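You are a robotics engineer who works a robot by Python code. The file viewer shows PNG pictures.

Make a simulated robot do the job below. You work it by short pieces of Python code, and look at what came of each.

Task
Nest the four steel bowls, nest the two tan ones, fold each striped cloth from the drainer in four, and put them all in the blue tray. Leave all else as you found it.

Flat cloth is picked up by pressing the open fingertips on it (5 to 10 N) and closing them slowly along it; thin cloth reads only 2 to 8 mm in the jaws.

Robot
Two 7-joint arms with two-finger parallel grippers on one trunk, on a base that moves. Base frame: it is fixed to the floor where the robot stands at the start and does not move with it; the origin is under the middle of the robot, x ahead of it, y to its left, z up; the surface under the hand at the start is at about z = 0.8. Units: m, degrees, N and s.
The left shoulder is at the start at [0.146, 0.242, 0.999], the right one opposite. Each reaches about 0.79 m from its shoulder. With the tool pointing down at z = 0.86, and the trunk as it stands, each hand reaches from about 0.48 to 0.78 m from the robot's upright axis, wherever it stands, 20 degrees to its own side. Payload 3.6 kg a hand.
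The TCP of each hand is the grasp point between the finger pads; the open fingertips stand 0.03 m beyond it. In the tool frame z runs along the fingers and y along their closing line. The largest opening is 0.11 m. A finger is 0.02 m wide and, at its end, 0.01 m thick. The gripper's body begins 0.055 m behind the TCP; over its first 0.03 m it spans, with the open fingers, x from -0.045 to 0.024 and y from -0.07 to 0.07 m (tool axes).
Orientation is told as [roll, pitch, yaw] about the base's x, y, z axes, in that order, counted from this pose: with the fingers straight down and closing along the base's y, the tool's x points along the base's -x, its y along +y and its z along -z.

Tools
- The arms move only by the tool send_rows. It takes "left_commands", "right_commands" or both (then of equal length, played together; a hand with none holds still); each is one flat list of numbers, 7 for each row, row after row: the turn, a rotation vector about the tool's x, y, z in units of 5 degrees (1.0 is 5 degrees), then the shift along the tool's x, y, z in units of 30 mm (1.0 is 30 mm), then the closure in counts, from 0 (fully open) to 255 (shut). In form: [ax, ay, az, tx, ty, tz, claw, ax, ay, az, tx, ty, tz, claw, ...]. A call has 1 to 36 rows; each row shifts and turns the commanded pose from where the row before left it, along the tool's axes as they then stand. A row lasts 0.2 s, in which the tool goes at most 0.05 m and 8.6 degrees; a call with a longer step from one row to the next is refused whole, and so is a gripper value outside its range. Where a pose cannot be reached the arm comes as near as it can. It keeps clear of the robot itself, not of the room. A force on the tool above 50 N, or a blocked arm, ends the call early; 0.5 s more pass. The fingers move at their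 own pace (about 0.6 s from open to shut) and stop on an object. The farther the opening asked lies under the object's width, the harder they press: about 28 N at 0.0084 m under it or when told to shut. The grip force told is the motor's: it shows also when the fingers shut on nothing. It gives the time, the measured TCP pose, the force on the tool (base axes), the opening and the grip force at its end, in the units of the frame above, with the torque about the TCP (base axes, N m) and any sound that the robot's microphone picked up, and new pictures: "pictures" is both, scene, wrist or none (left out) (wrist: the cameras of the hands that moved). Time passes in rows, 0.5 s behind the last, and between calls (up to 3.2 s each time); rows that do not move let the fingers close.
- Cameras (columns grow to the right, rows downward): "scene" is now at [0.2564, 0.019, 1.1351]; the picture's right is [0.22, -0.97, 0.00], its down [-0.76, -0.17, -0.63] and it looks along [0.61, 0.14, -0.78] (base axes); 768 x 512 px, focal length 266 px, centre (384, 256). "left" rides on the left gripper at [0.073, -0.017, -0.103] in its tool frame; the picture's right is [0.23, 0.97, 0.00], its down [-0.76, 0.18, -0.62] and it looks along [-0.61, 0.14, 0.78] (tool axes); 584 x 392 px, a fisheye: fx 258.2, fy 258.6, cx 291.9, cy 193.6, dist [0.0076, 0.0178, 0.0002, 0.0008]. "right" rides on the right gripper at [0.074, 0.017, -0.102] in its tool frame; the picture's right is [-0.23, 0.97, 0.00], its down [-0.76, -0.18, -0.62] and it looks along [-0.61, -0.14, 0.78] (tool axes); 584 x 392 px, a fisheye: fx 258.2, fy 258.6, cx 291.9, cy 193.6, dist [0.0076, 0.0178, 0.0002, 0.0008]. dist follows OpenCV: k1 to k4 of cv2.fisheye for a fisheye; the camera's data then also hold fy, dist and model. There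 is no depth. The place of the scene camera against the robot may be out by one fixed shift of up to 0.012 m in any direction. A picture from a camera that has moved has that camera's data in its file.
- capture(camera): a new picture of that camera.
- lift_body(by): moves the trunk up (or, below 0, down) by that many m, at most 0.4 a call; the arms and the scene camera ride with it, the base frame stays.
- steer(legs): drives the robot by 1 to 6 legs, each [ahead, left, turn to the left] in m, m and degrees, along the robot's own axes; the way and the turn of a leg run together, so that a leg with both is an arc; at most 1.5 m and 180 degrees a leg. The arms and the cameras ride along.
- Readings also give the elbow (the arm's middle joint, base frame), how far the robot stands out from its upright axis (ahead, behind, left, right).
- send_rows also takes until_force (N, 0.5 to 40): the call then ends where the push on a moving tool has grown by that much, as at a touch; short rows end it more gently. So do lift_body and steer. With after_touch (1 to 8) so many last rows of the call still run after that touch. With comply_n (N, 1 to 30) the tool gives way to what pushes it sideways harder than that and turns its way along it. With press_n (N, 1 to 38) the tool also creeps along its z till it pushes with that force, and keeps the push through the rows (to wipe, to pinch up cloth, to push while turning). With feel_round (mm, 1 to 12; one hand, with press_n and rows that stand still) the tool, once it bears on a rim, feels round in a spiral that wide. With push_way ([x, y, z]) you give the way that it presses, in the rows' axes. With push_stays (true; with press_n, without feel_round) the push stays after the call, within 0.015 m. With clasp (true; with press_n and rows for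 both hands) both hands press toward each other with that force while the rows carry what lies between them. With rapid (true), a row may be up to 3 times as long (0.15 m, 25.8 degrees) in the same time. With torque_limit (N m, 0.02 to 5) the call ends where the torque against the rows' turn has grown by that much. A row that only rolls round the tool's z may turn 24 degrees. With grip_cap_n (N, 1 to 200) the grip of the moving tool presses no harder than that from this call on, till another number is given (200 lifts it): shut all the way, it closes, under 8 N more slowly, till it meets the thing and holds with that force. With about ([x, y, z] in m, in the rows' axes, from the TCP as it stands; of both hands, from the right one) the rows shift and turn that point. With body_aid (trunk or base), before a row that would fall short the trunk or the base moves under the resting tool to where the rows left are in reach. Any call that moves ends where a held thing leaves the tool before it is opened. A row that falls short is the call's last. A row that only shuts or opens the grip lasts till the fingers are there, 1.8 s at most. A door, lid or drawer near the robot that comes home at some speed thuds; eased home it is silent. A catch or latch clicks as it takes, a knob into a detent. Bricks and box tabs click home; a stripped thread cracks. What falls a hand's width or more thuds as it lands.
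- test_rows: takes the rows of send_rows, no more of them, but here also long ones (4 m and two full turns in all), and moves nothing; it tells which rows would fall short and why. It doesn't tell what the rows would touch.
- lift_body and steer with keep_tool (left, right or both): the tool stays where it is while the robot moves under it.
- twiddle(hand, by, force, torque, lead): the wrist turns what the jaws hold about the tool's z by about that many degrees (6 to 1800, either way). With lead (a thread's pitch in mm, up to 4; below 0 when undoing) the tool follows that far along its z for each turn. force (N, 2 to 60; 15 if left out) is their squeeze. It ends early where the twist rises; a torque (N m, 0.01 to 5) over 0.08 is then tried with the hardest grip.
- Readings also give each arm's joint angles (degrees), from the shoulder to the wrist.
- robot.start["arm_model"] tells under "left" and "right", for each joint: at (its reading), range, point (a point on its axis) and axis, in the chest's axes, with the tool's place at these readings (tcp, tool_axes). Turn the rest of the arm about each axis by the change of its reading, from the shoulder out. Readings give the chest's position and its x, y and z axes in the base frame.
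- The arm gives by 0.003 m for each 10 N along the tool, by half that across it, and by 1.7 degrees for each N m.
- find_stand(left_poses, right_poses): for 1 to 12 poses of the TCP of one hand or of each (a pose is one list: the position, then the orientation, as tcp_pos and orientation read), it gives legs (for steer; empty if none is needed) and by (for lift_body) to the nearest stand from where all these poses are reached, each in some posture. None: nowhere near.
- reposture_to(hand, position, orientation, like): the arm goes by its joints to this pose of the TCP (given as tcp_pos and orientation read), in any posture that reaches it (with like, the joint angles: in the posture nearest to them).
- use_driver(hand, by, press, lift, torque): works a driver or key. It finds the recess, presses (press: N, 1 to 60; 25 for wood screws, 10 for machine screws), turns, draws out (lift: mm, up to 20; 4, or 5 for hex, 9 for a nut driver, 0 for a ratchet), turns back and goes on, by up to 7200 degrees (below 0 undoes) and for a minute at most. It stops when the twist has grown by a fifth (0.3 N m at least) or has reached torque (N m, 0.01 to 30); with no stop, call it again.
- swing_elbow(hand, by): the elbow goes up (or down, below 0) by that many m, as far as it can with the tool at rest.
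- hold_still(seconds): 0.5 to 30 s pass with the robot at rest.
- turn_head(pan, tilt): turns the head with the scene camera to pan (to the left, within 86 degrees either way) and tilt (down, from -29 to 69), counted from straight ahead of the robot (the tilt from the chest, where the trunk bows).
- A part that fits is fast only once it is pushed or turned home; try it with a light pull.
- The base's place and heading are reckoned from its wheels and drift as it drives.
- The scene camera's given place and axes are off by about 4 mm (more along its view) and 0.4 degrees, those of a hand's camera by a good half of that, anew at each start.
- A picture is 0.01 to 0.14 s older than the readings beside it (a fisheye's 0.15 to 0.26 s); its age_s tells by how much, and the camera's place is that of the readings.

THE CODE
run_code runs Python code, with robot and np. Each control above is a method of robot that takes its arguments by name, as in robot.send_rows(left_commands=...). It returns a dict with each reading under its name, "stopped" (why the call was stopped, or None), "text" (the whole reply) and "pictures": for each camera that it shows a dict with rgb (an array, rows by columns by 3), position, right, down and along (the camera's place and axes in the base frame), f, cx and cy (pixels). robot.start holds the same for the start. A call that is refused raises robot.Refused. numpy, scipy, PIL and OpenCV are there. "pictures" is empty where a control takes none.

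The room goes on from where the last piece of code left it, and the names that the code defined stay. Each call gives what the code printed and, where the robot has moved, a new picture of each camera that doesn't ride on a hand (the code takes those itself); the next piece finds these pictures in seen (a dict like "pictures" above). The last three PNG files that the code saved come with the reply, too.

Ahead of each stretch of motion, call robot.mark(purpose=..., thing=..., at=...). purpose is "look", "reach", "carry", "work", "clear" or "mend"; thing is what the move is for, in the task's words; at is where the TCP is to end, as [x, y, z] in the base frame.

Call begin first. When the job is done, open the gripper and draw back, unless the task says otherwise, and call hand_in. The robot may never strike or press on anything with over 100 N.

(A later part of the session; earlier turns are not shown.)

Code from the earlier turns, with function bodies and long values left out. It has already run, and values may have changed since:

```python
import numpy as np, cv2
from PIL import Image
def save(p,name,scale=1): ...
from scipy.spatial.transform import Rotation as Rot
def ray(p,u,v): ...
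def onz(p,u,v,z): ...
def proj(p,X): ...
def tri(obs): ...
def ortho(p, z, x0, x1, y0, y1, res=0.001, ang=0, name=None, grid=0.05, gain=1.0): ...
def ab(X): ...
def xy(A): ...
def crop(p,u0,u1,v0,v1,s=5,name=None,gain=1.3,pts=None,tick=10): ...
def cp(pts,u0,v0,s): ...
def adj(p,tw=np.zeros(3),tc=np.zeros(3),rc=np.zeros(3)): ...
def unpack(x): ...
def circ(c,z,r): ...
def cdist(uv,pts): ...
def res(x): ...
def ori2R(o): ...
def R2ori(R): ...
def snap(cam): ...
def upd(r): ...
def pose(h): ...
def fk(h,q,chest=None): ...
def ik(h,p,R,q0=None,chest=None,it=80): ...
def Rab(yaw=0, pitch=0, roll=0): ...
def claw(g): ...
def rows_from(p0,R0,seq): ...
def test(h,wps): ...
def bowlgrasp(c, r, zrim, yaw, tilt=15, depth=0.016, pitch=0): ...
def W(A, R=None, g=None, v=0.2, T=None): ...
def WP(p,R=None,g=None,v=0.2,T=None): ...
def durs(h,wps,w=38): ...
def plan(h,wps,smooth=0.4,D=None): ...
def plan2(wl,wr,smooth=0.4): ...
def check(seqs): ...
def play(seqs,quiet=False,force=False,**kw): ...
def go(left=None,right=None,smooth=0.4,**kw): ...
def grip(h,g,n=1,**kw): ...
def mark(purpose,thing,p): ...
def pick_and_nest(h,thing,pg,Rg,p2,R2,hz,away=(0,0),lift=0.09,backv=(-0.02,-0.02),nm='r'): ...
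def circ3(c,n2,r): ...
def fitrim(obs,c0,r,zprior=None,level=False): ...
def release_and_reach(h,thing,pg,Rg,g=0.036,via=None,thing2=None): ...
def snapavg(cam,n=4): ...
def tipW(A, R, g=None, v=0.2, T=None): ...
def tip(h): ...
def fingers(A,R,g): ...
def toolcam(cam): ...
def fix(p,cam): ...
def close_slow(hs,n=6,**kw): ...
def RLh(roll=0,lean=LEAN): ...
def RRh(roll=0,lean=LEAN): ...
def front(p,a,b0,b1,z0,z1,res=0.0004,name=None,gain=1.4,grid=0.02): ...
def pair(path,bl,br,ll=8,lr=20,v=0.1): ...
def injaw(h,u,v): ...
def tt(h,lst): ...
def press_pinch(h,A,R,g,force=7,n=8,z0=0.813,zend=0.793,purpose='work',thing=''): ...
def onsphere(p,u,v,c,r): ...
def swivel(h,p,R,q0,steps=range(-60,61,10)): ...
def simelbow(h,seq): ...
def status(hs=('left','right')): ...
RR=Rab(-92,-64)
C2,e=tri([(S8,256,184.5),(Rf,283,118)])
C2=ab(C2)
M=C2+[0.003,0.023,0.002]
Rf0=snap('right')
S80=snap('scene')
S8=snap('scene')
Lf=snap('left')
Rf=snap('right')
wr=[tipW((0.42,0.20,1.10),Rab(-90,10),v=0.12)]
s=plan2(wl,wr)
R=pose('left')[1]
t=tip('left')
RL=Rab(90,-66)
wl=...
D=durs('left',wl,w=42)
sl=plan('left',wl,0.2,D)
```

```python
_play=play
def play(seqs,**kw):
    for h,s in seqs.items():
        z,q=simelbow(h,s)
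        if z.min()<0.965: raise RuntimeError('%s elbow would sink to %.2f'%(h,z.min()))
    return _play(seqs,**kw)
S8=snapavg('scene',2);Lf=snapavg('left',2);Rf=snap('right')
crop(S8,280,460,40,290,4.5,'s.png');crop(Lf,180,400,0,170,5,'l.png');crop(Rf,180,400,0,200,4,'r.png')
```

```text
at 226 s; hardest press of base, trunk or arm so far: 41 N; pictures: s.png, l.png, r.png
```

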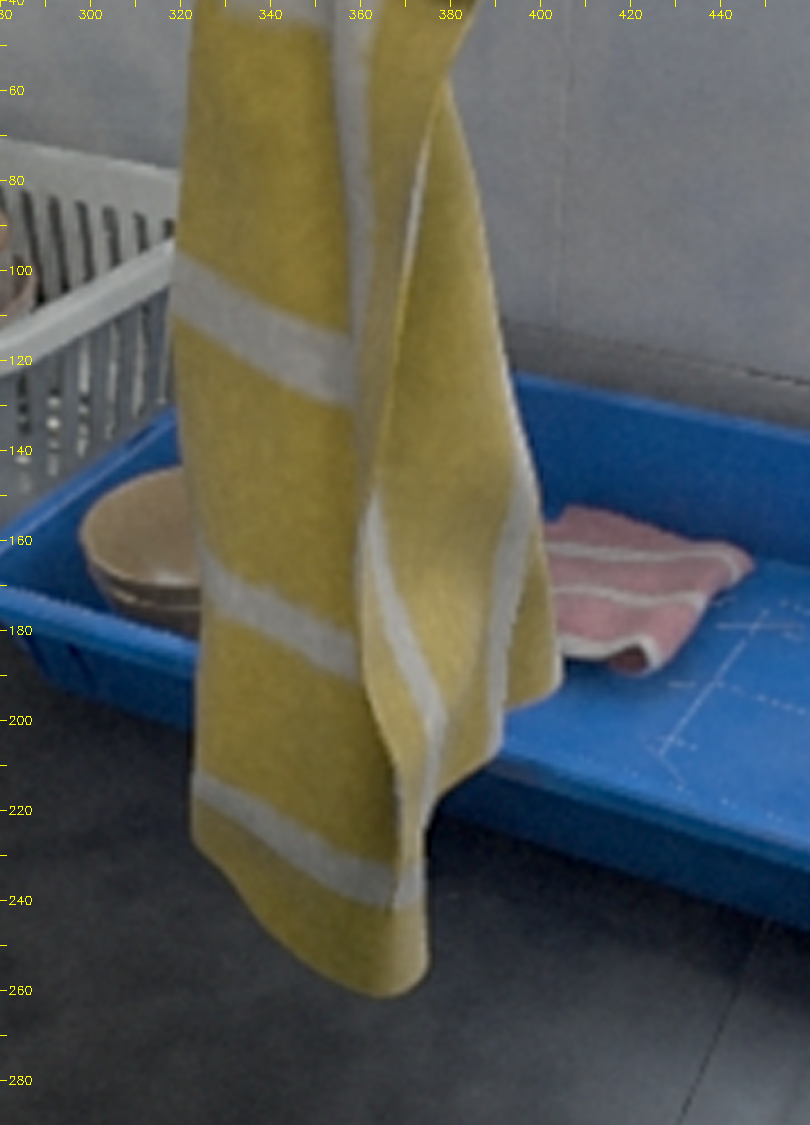

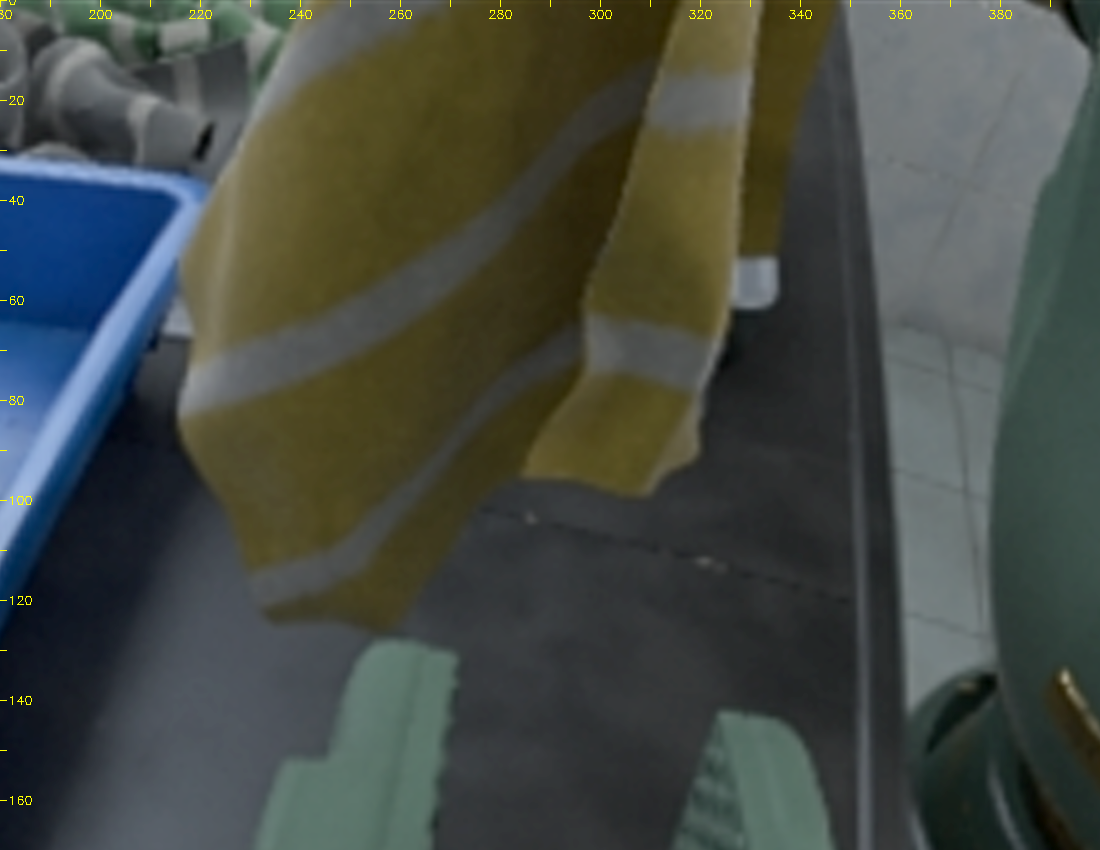

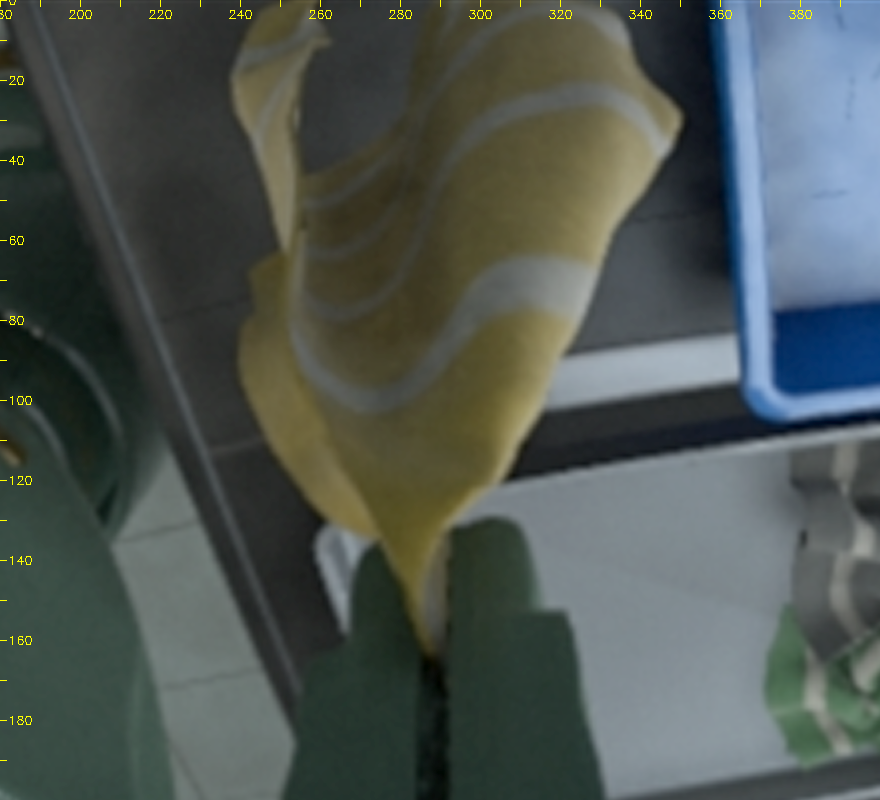

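```python
tr=tip('right');print(tr)
C2,e=tri([(Lf,284.5,95.5),(Rf,262.5,10.5)]);C2=ab(C2);print(C2,e,np.linalg.norm(C2-tr),proj(S8,xy(C2)))
for k,o in dict(bend=[(Lf,310,99),(S8,323,226)],s5=[(Lf,322,73),(S8,323.5,214)],s4=[(Lf,329,19),(S8,324,166)],bot=[(Lf,320,91),(S8,362,261)]).items():
    X,e=tri(o);print(k,ab(X),e,proj(Rf,X))
print(onsphere(Lf,297,67,tr,0.178),onsphere(Lf,310,21,tr,0.137))
```

```text
[0.4195 0.2002 1.1008]
[0.4115 0.2558 0.9109] [array([6.3, 0.7]), array([ 5.3, -1.6])] 0.19803264355255518 [[342.0411 227.3808]]
bend [0.3946 0.2685 0.9234] [array([0.5, 0.5]), array([ 0.4, -0.4])] [[248.6913   3.7797]]
s5 [0.3905 0.2594 0.9481] [array([0.9, 1. ]), array([ 0.8, -0.8])] [[244.6784  16.2337]]
s4 [0.4007 0.2555 0.9984] [array([0.1, 0.1]), array([ 0.1, -0.1])] [[250.6099  26.7133]]
bot [0.3811 0.2167 0.8973] [array([-1.9, -2.1]), array([-2.2,  1.9])] [[252.4726  43.6573]]
[0.4111 0.2237 0.9245] [0.4093 0.1919 0.9644]
at 226 s; hardest press of base, trunk or arm so far: 41 N; pictures: none, as the robot has not moved
```

```python
wr=[tipW((0.455,0.235,1.115),Rot.from_euler('z',72,degrees=True).as_matrix()@Rab(-90,10),v=0.1)]
s=plan2(None,wr);print(check(s),len(s['right']),simelbow('right',s['right']))
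mark('work','yellow striped cloth',wr[-1]['p'])
play(s)
upd(robot.hold_still(seconds=1.5))
S8=snapavg('scene',2);Lf=snapavg('left',2);Rf=snap('right')
crop(S8,270,450,40,290,4.5,'s.png');crop(Lf,180,400,0,170,5,'l.png');crop(Rf,180,400,0,200,4,'r.png')
```

```text
every row is in reach 12 (array([1.24, 1.25, 1.25, 1.25, 1.25, 1.25, 1.25, 1.25, 1.25, 1.25, 1.25, 1.25]), array([ 165.,    2., -106.,   65.,  -95.,  134., -123.]))
right tips [0.4548 0.2351 1.1143] ori [-0.1, -10.2, -47.7] F [0.2, 0.3, -0.6] gap 0.0019 grip 28.3 q [165.1, 1.8, -106.8, 64.9, -94.7, 133.5, -123.2] elbow [ 0.4017 -0.03    1.2471]
  rows 12 err [-0.0001  0.0003 -0.0007] 0.3 chest [0.1285, 0.0001, 1.0045]
at 232 s; hardest press of base, trunk or arm so far: 41 N; pictures: scene, s.png, l.png, r.png
```

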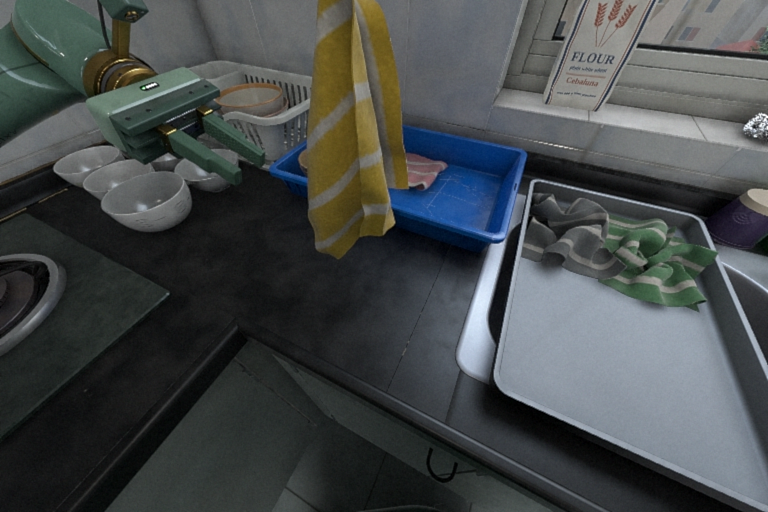

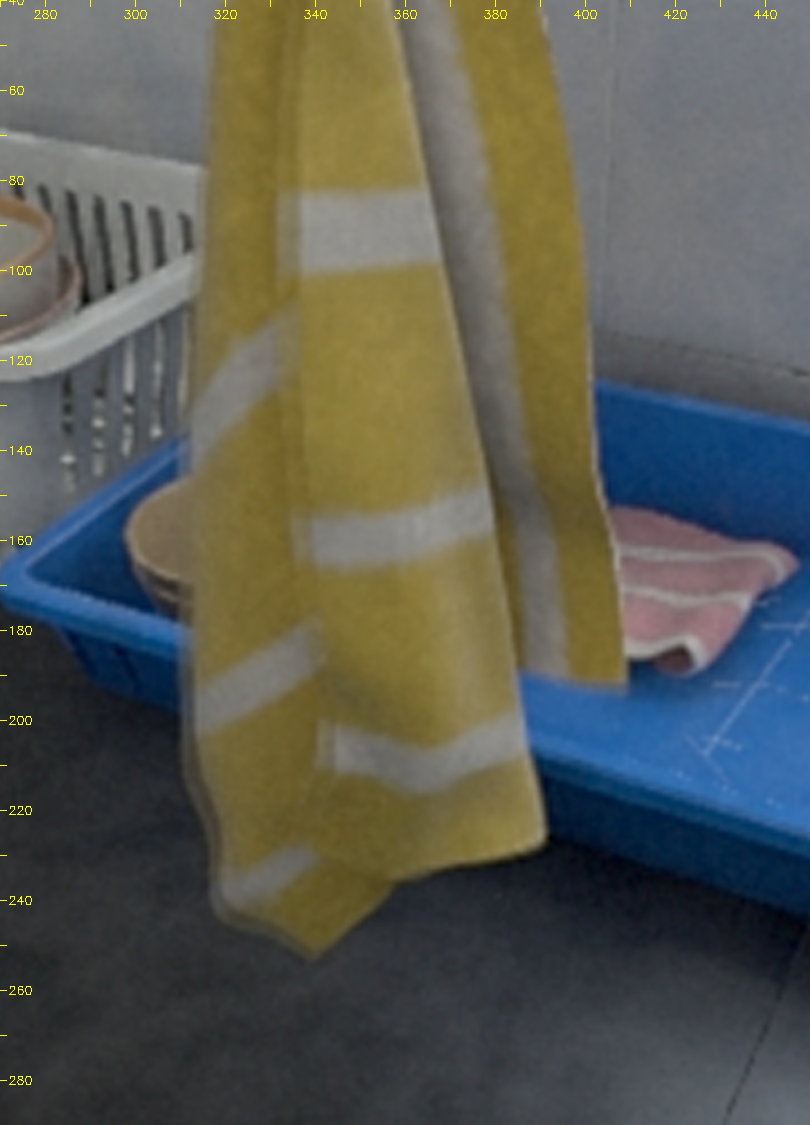

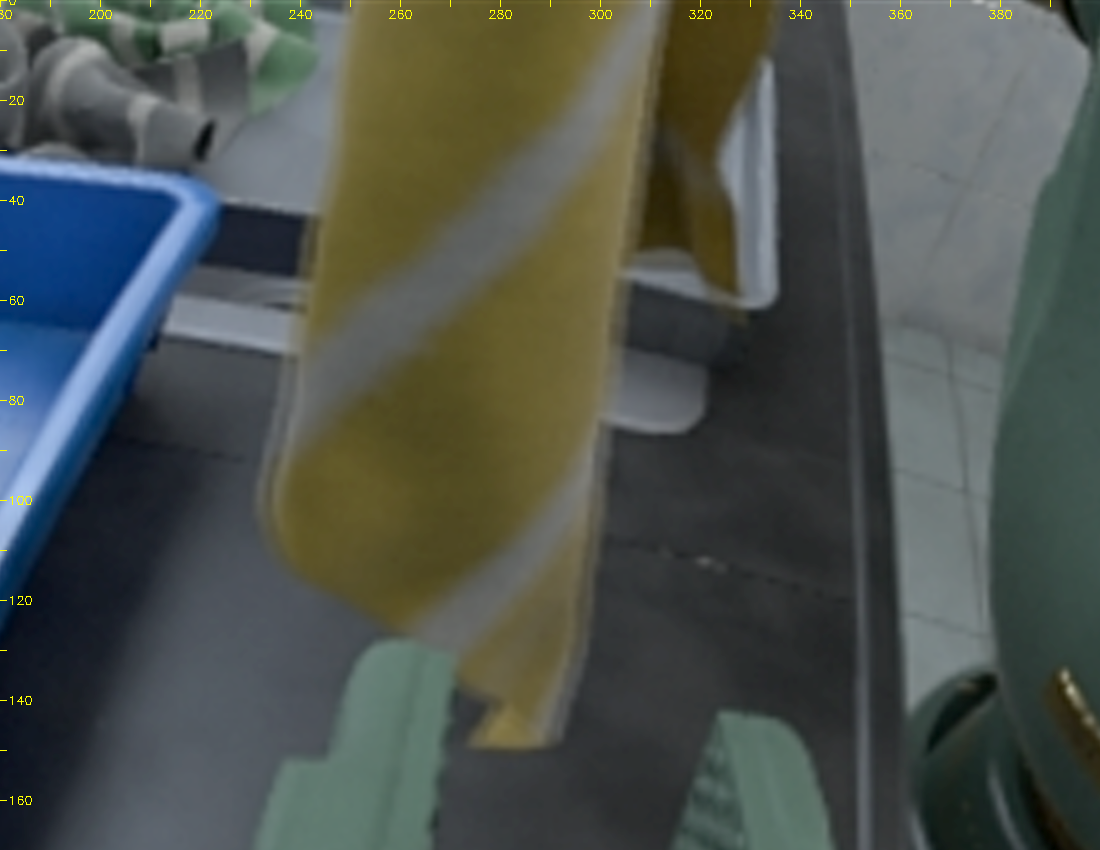

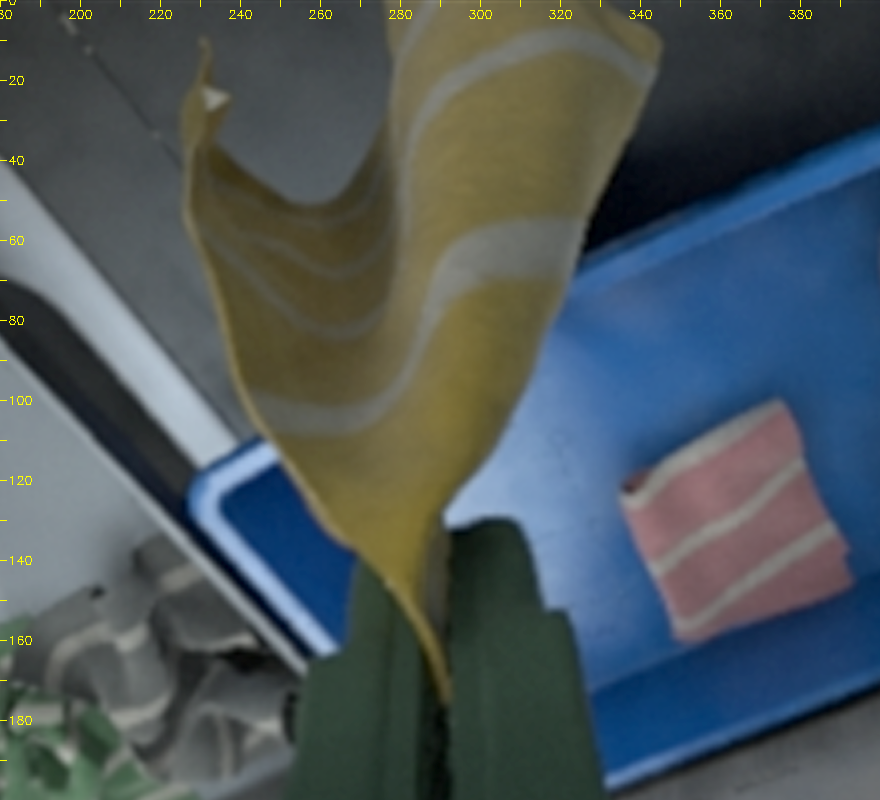

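```python
status()
S=snap('scene'); L=snap('left'); Rr=snap('right')
import inspect
from PIL import Image
Image.fromarray(S['rgb']).resize((1536,1024),Image.LANCZOS).save('s.png')
Image.fromarray(L['rgb']).resize((1168,784),Image.LANCZOS).save('l.png')
Image.fromarray(Rr['rgb']).resize((1168,784),Image.LANCZOS).save('r.png')
```

```text
left tips [0.4098 0.3602 0.9602] ori [0.4, 65.7, 60.9] F [0.0, -0.4, 0.0] gap 0.0286 grip 0.2 q [106.5, 43.3, -73.2, 82.2, -64.5, 106.8, -108.3] elbow [0.1269 0.5716 0.9881]
right tips [0.4547 0.235  1.1144] ori [-0.1, -10.2, -47.7] F [0.1, 0.3, -0.5] gap 0.0019 grip 28.0 q [165.1, 1.8, -106.8, 64.9, -94.7, 133.5, -123.1] elbow [ 0.4017 -0.03    1.2471]
at 232 s; hardest press of base, trunk or arm so far: 41 N; pictures: s.png, l.png, r.png
```

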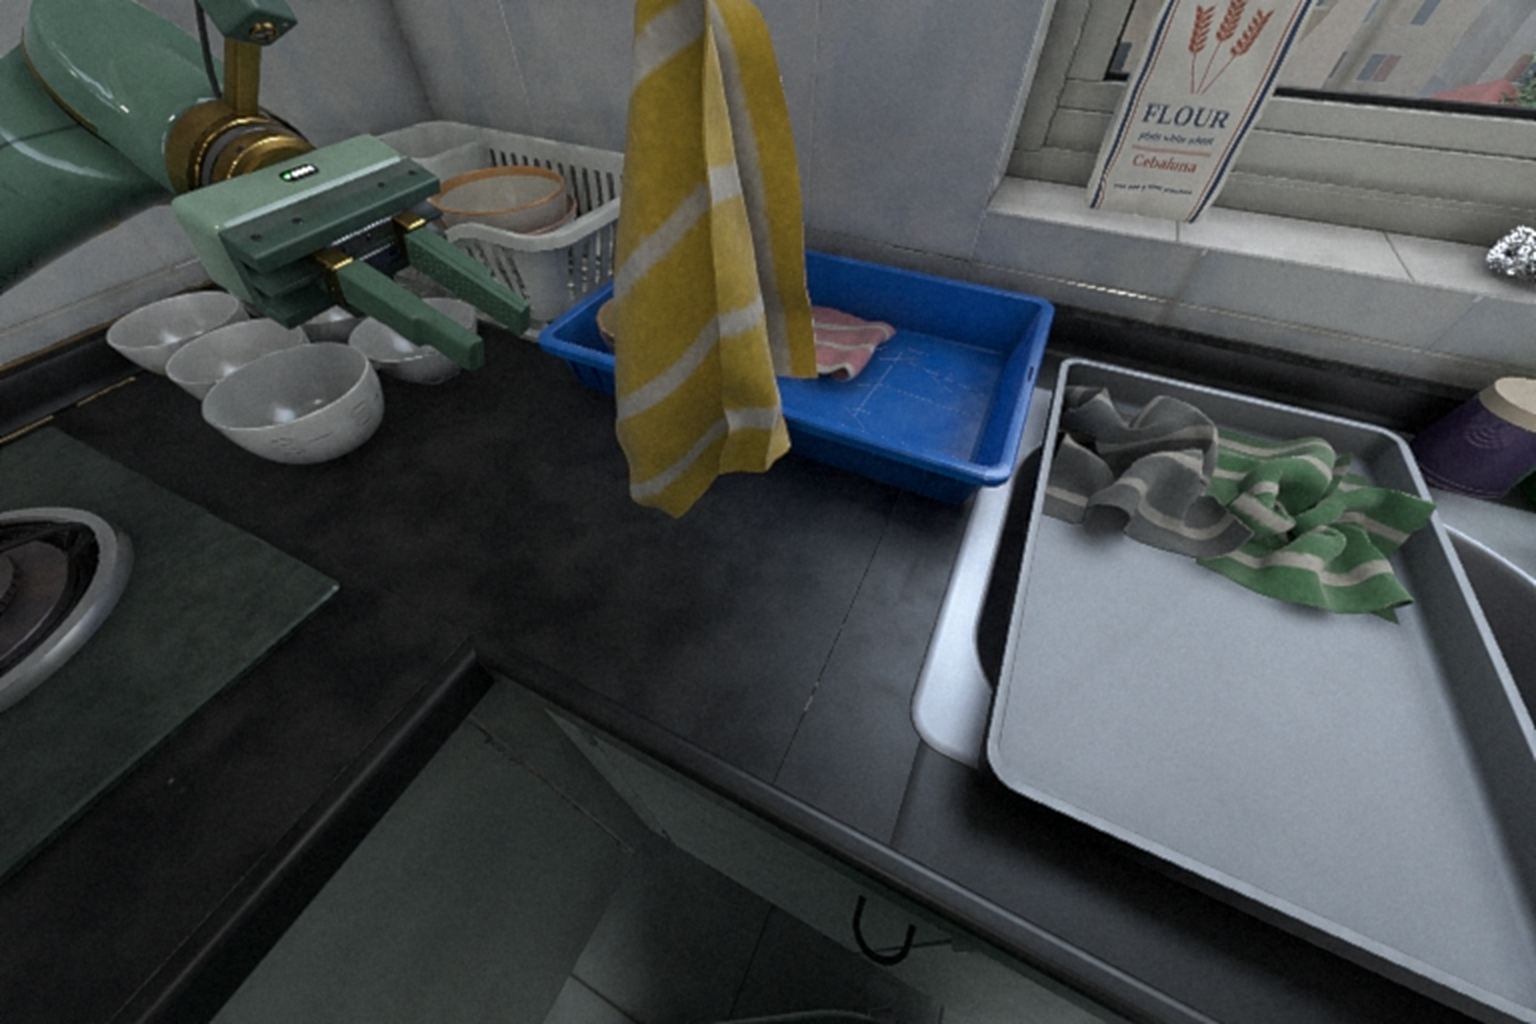

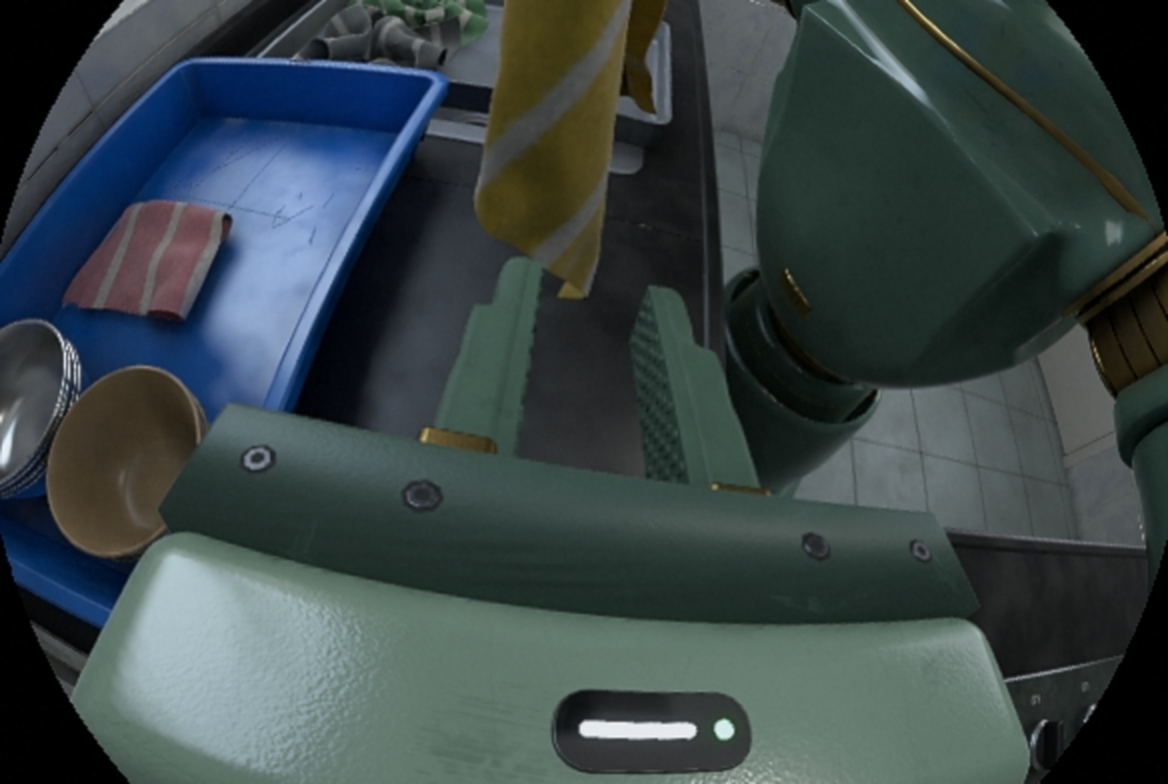

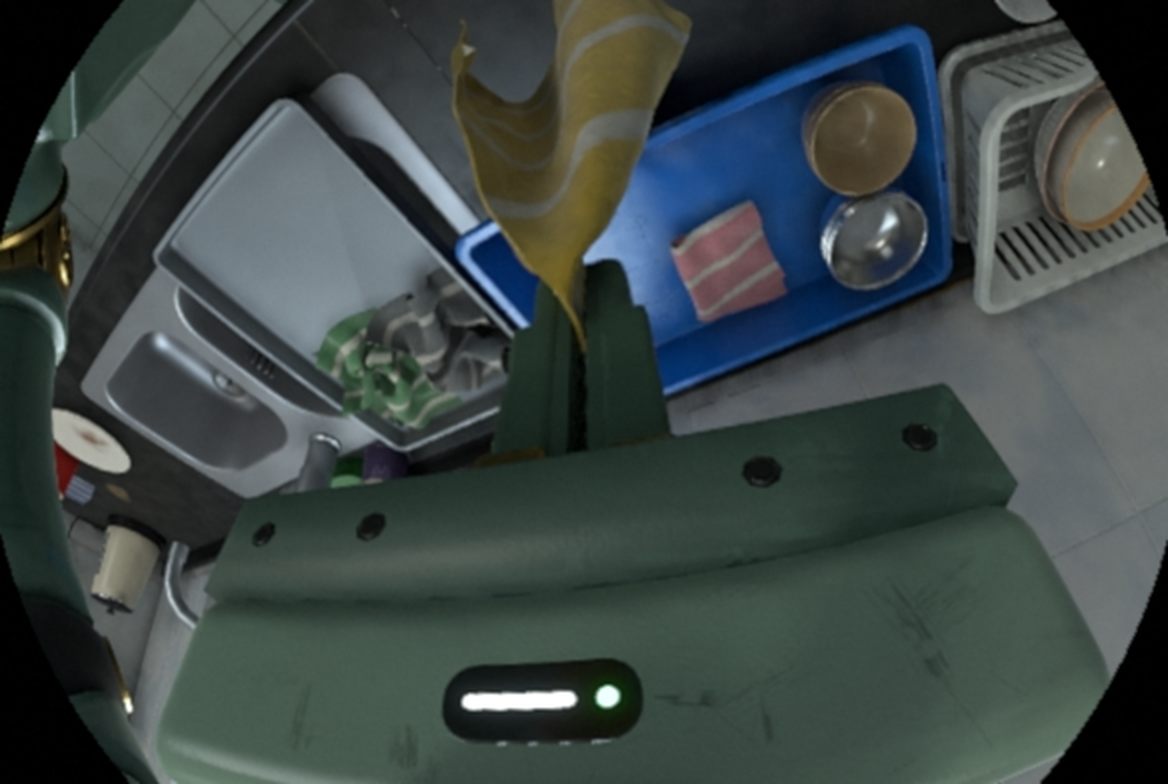

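```python
S=snapavg('scene',4); L=snapavg('left',4); Rr=snapavg('right',4)
crop(S,290,430,0,280,4,'s.png',gain=1.6)
crop(L,220,360,0,170,6,'l.png',gain=1.8)
crop(Rr,210,360,0,190,6,'r.png',gain=1.8)
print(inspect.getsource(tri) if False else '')
for p in (S,L,Rr): print(ab(p['position']))
```

```text
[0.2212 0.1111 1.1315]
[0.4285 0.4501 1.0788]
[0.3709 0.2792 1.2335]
at 232 s; hardest press of base, trunk or arm so far: 41 N; pictures: s.png, l.png, r.png
```

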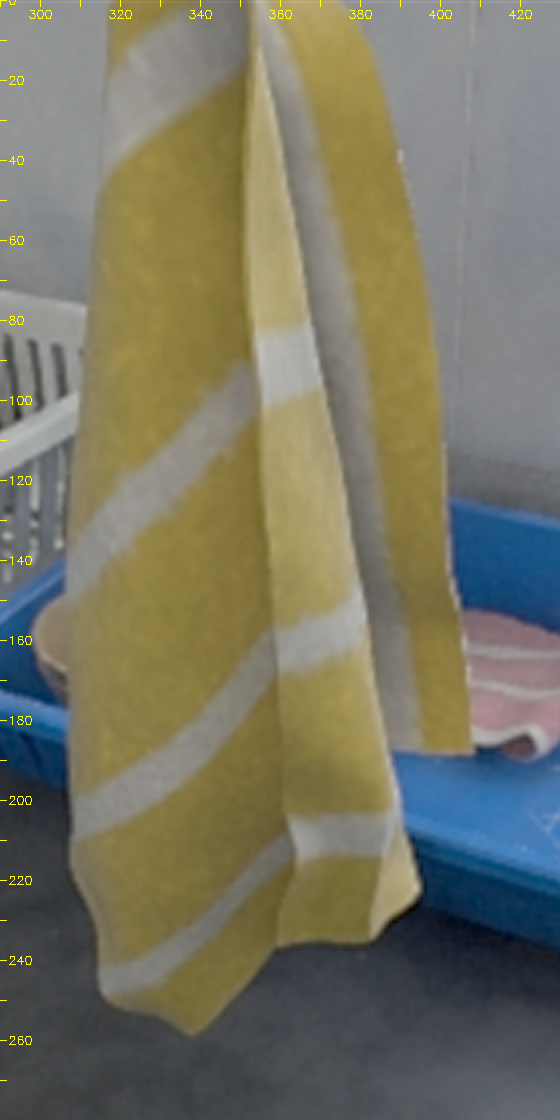

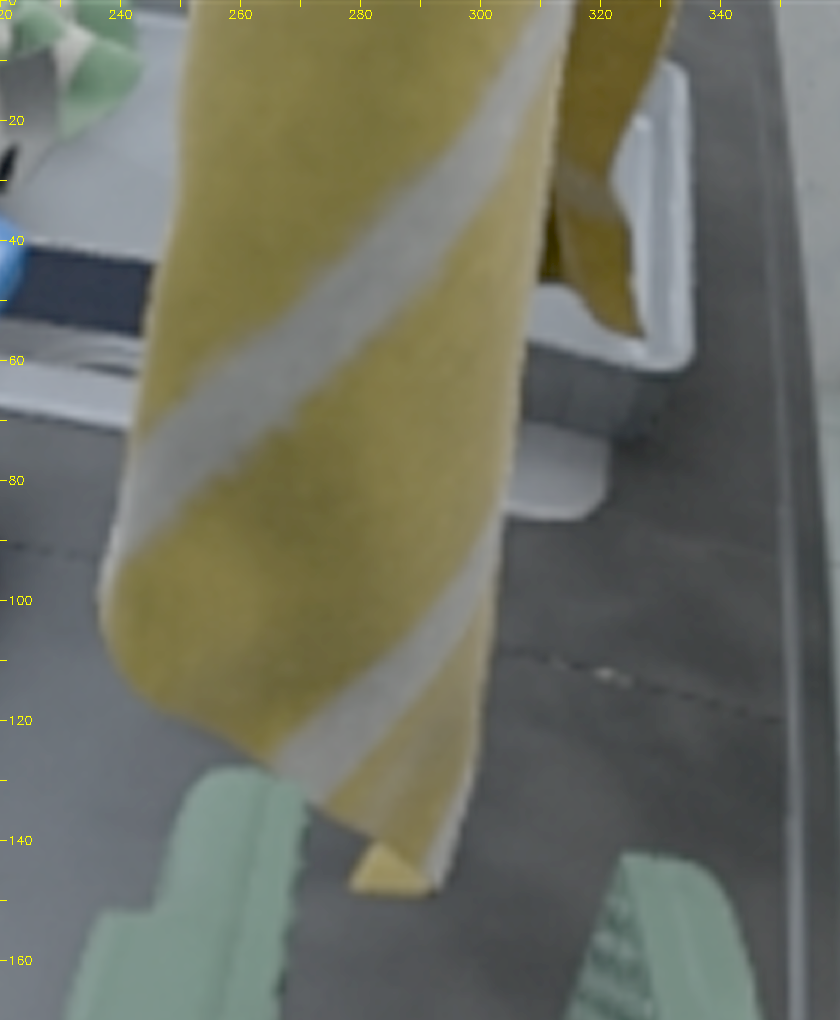

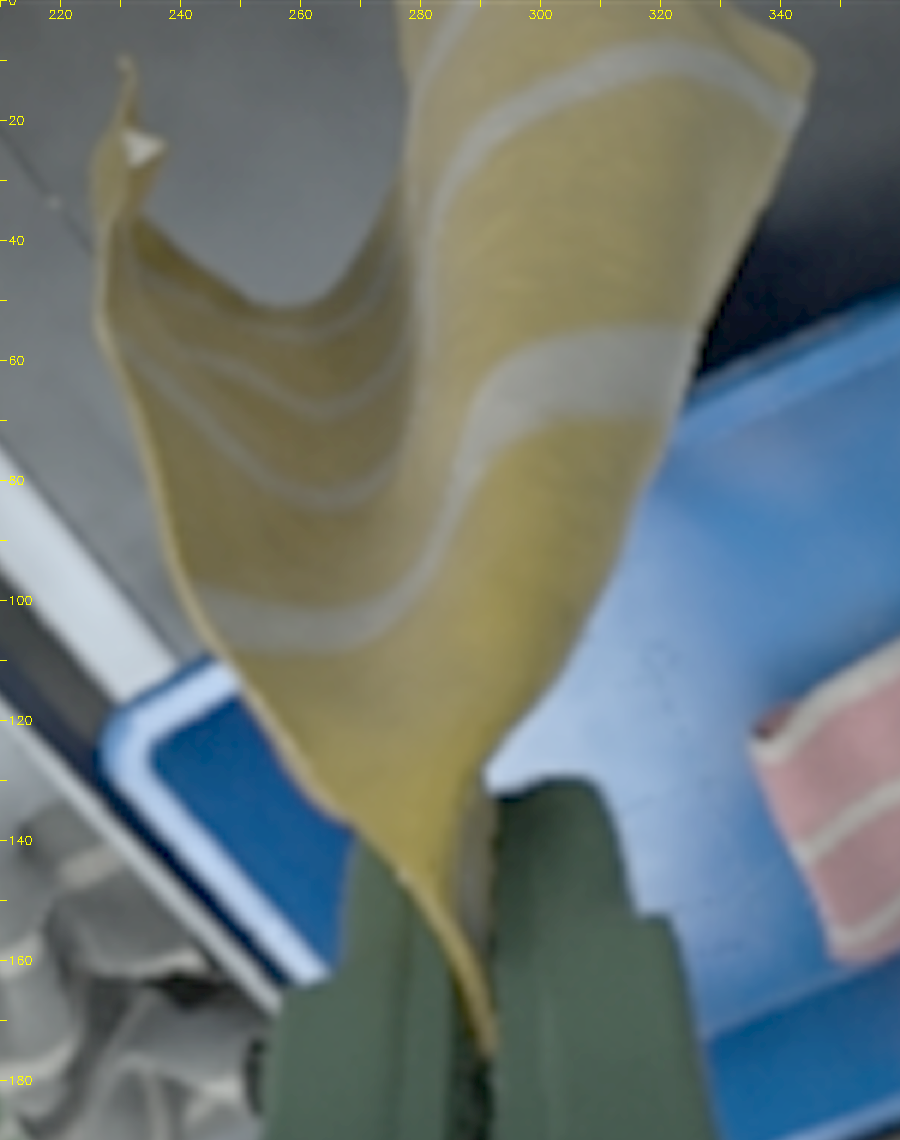

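```python
def T(obs):
    r=tri(obs); return r
print(T([(L,327,56.5),(Rr,230.5,9)]))
print(T([(L,327,56.5),(Rr,230.5,9),(S,383,235)]))
print(T([(L,327,56.5),(Rr,230.5,9),(S,395,223)]))
print('lowest',T([(L,278.5,148.5),(S,338,258.5)]))
print('lobe',T([(L,293,148.5),(S,315,248)]))
print('tip', tip('right'))
for r in (0.15,0.16,0.17): print(onsphere(S,408,188.5,tip('right'),r))
```

```text
(array([ 0.4354, -0.002 ,  0.9381]), [array([3.9, 1.8]), array([1.6, 3.6])])
(array([ 0.4345, -0.012 ,  0.9361]), [array([-0.5, -2.2]), array([-2.6, 11. ]), array([-13.3,   5.8])])
(array([ 0.4365, -0.0155,  0.9416]), [array([-2.1, -8.2]), array([-3.1, 15.4]), array([-22.1,  12.4])])
lowest (array([0.4919, 0.0346, 0.8447]), [array([-0.2, -0.2]), array([-0.2,  0.1])])
lobe (array([0.4895, 0.0587, 0.8738]), [array([1.3, 1.2]), array([ 1.2, -0.8])])
tip [0.4547 0.235  1.1144]
[0.4283 0.1817 0.9766]
[0.4488 0.1887 0.9613]
[0.4644 0.194  0.9497]
at 232 s; hardest press of base, trunk or arm so far: 41 N; pictures: none, as the robot has not moved
```

```python
A=(0.4547,0.235,1.1144)
mark('work','yellow striped cloth',xy(A))
r=go(right=[tipW(A,Rab(-86,10),None,T=4.0)])
status()
```

```text
right tips [0.4552 0.2359 1.1152] ori [0.1, -9.8, -115.4] F [-0.6, 0.7, -0.2] gap 0.0019 grip 28.2 q [164.1, -5.7, -117.2, 50.1, -95.9, 150.7, -77.8] elbow [0.3879 0.0069 1.2368]
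  rows 22 err [0.0008 0.0005 0.0009] 0.3 chest [0.1284, 0.0001, 1.0045]
left tips [0.4097 0.3601 0.9603] ori [0.4, 65.7, 60.9] F [0.1, -0.3, 0.0] gap 0.0286 grip 0.1 q [106.5, 43.3, -73.2, 82.2, -64.5, 106.8, -108.3] elbow [0.1269 0.5716 0.9881]
right tips [0.4552 0.2359 1.1152] ori [0.1, -9.8, -115.4] F [-0.6, 0.7, -0.2] gap 0.0019 grip 28.2 q [164.1, -5.7, -117.2, 50.1, -95.9, 150.7, -77.8] elbow [0.3879 0.0069 1.2368]
at 237 s; hardest press of base, trunk or arm so far: 41 N; pictures: scene
```

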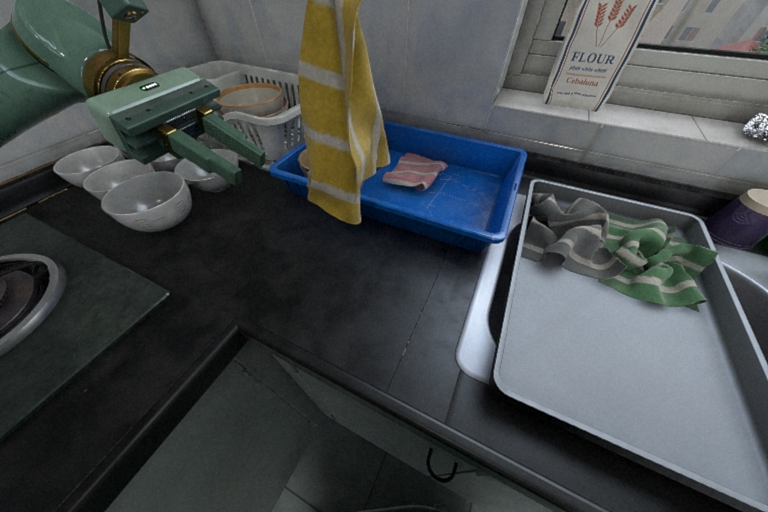

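```python
S=snapavg('scene',3); L=snapavg('left',3); Rr=snapavg('right',3)
crop(S,260,430,0,280,4,'s.png',gain=1.6)
crop(L,200,380,0,200,5,'l.png',gain=1.8)
crop(Rr,180,380,0,190,5,'r.png',gain=1.8)
```

```text
at 237 s; hardest press of base, trunk or arm so far: 41 N; pictures: s.png, l.png, r.png
```

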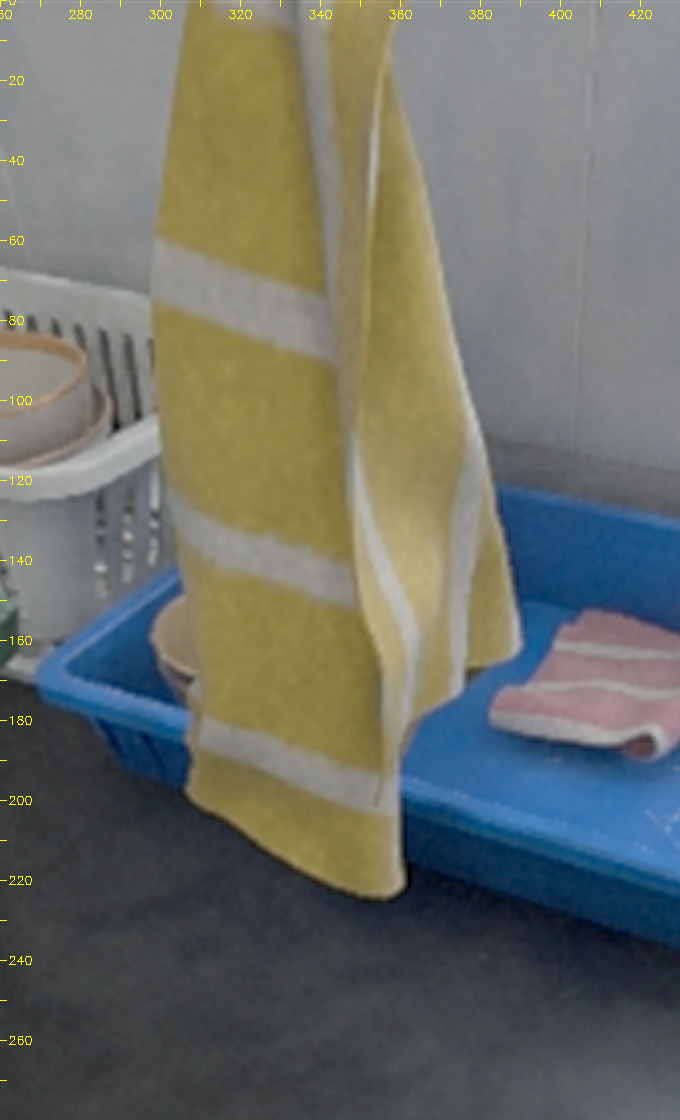

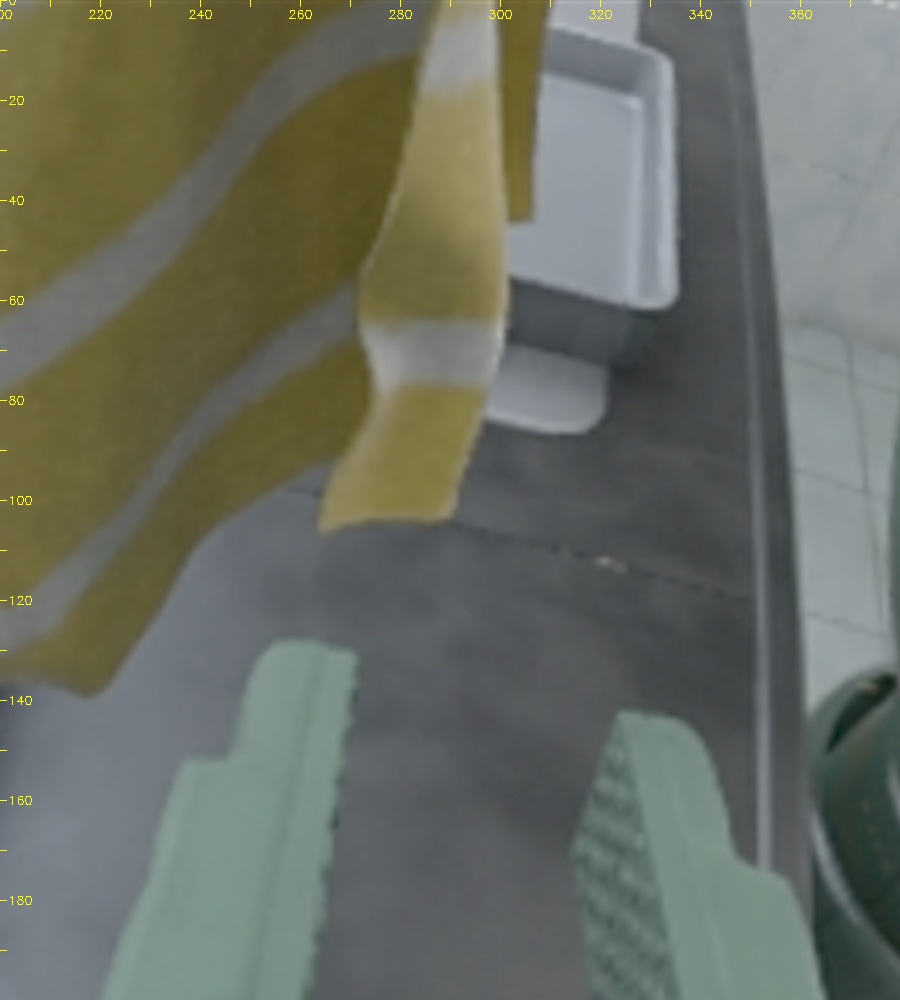

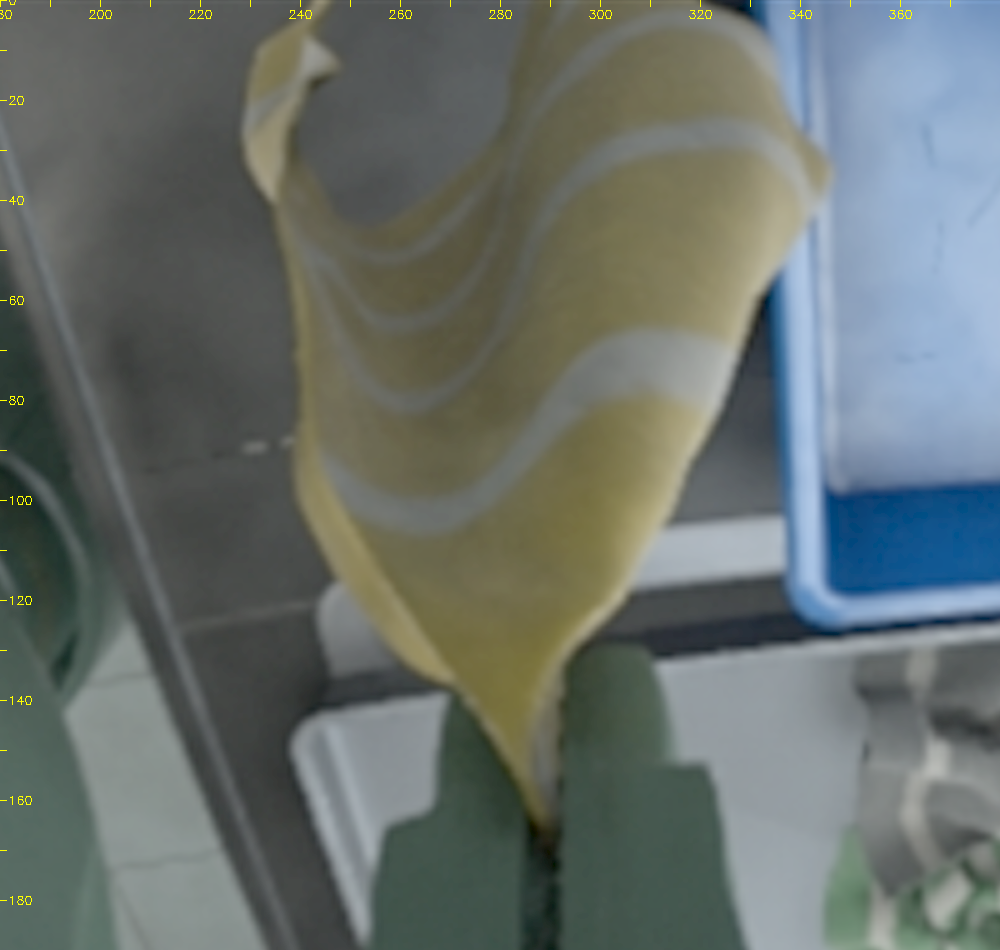

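```python
S=snapavg('scene',3); L=snapavg('left',3); Rr=snapavg('right',3)
crop(S,260,430,100,280,5,'s.png',gain=1.6)
crop(L,220,340,0,160,6,'l.png',gain=1.8)
def TA(obs):
    p,res=tri(obs); print(np.round(ab(p),4),[np.round(x,1).tolist() for x in res]); return ab(p)
c1=TA([(S,307,198.5),(L,264,106.5)])
TA([(S,309.5,183),(L,273.5,71)])
TA([(S,302,128),(L,285,8)])
TA([(S,358,224),(L,290,103)])
TA([(S,354,201),(L,306.5,44)])
print(np.linalg.norm(c1-tip('right')))
```

```text
[0.4282 0.3063 0.9325] [[4.1, -4.2], [6.2, 6.6]]
[0.4268 0.295  0.9593] [[4.1, -4.9], [6.3, 7.5]]
[0.4326 0.2977 1.0143] [[0.8, -1.8], [1.5, 2.7]]
[0.4189 0.2479 0.9033] [[-6.4, 5.9], [-6.5, -8.2]]
[0.4098 0.2333 0.9587] [[0.1, -0.1], [0.1, 0.2]]
0.19763912448297344
at 237 s; hardest press of base, trunk or arm so far: 41 N; pictures: s.png, l.png
```

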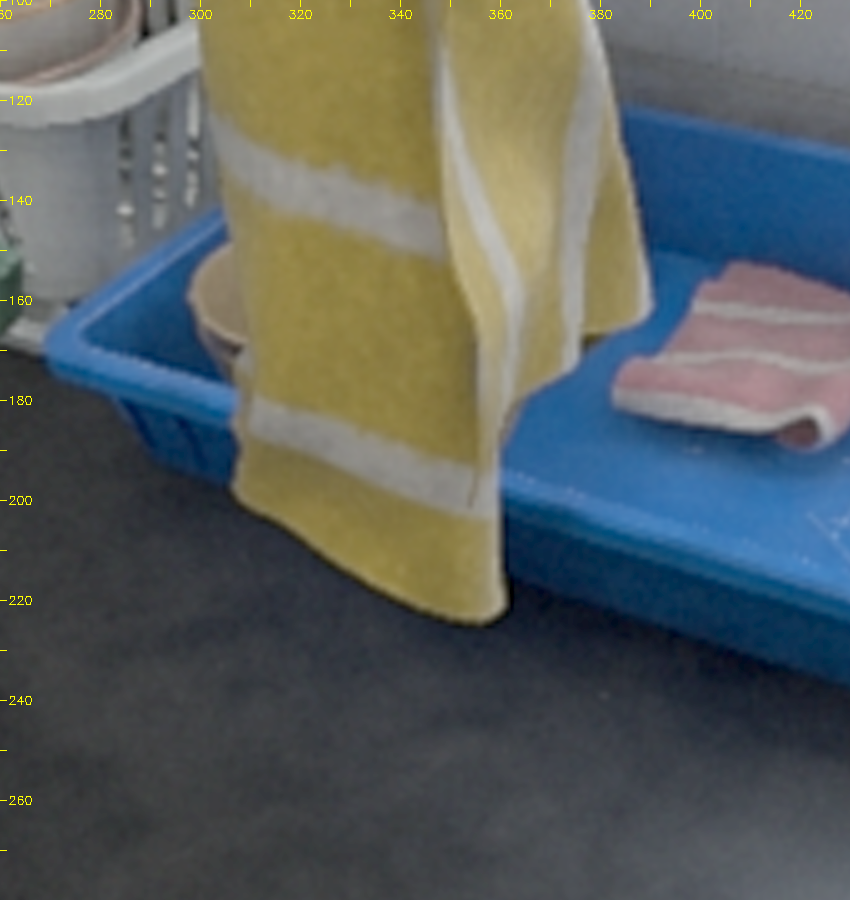

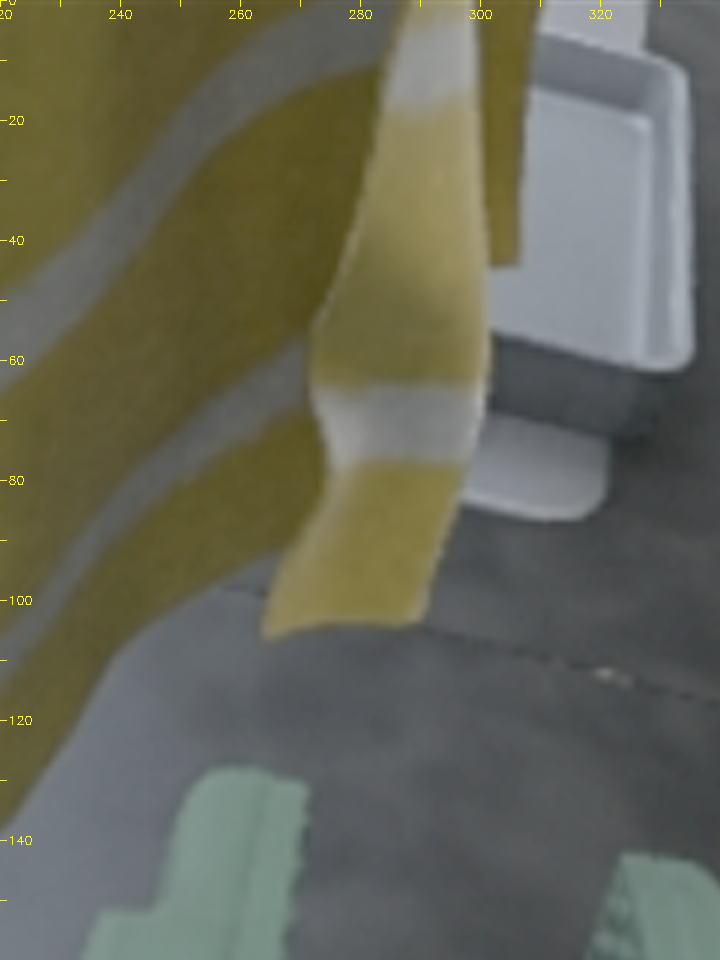

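```python
crop(Rr,210,290,0,70,10,'r.png',gain=1.8)
TA([(Rr,247,13.5),(L,273,70)])
print(tip('right'))
for r in (0.19,0.2,0.21): print(r,onsphere(L,264,106.5,tip('right'),r))
print('left cam',ab(L['position']))
# ray of the corner
for z in (0.95,0.94,0.93,0.92):
    p=onz(L,264,106.5,z); print(z,np.round(ab(p),4),np.round(proj(S,p),1),np.round(proj(Rr,p),1))
for z in (0.95,0.94,0.93,0.92):
    p=onz(L,290,103,z); print(z,np.round(ab(p),4),np.round(proj(S,p),1),np.round(proj(Rr,p),1))
```

```text
[0.4295 0.297  0.9681] [[3.3, -1.3], [4.9, -0.0]]
[0.4552 0.2359 1.1152]
0.19 [0.4338 0.3093 0.9413]
0.2 [0.4345 0.292  0.9244]
0.21 [0.435  0.2778 0.9104]
left cam [0.4284 0.4501 1.0789]
0.95 [0.4335 0.3182 0.95  ] [[302.2 177.5]] [[251.5 -10.4]]
0.94 [0.4339 0.308  0.94  ] [[311.3 186.4]] [[254.9  -2. ]]
0.93 [0.4343 0.2978 0.93  ] [[320.1 195. ]] [[257.9   5.9]]
0.92 [0.4346 0.2875 0.92  ] [[328.7 203.4]] [[260.8  13.1]]
0.95 [0.4157 0.3091 0.95  ] [[299.6 187.3]] [[236.3   1.9]]
0.94 [0.4148 0.2981 0.94  ] [[308.9 197.3]] [[239.2  10.6]]
0.93 [0.4138 0.2872 0.93  ] [[318.  206.9]] [[241.8  18.7]]
0.92 [0.4128 0.2763 0.92  ] [[326.9 216.4]] [[244.3  26.1]]
at 237 s; hardest press of base, trunk or arm so far: 41 N; pictures: r.png
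```

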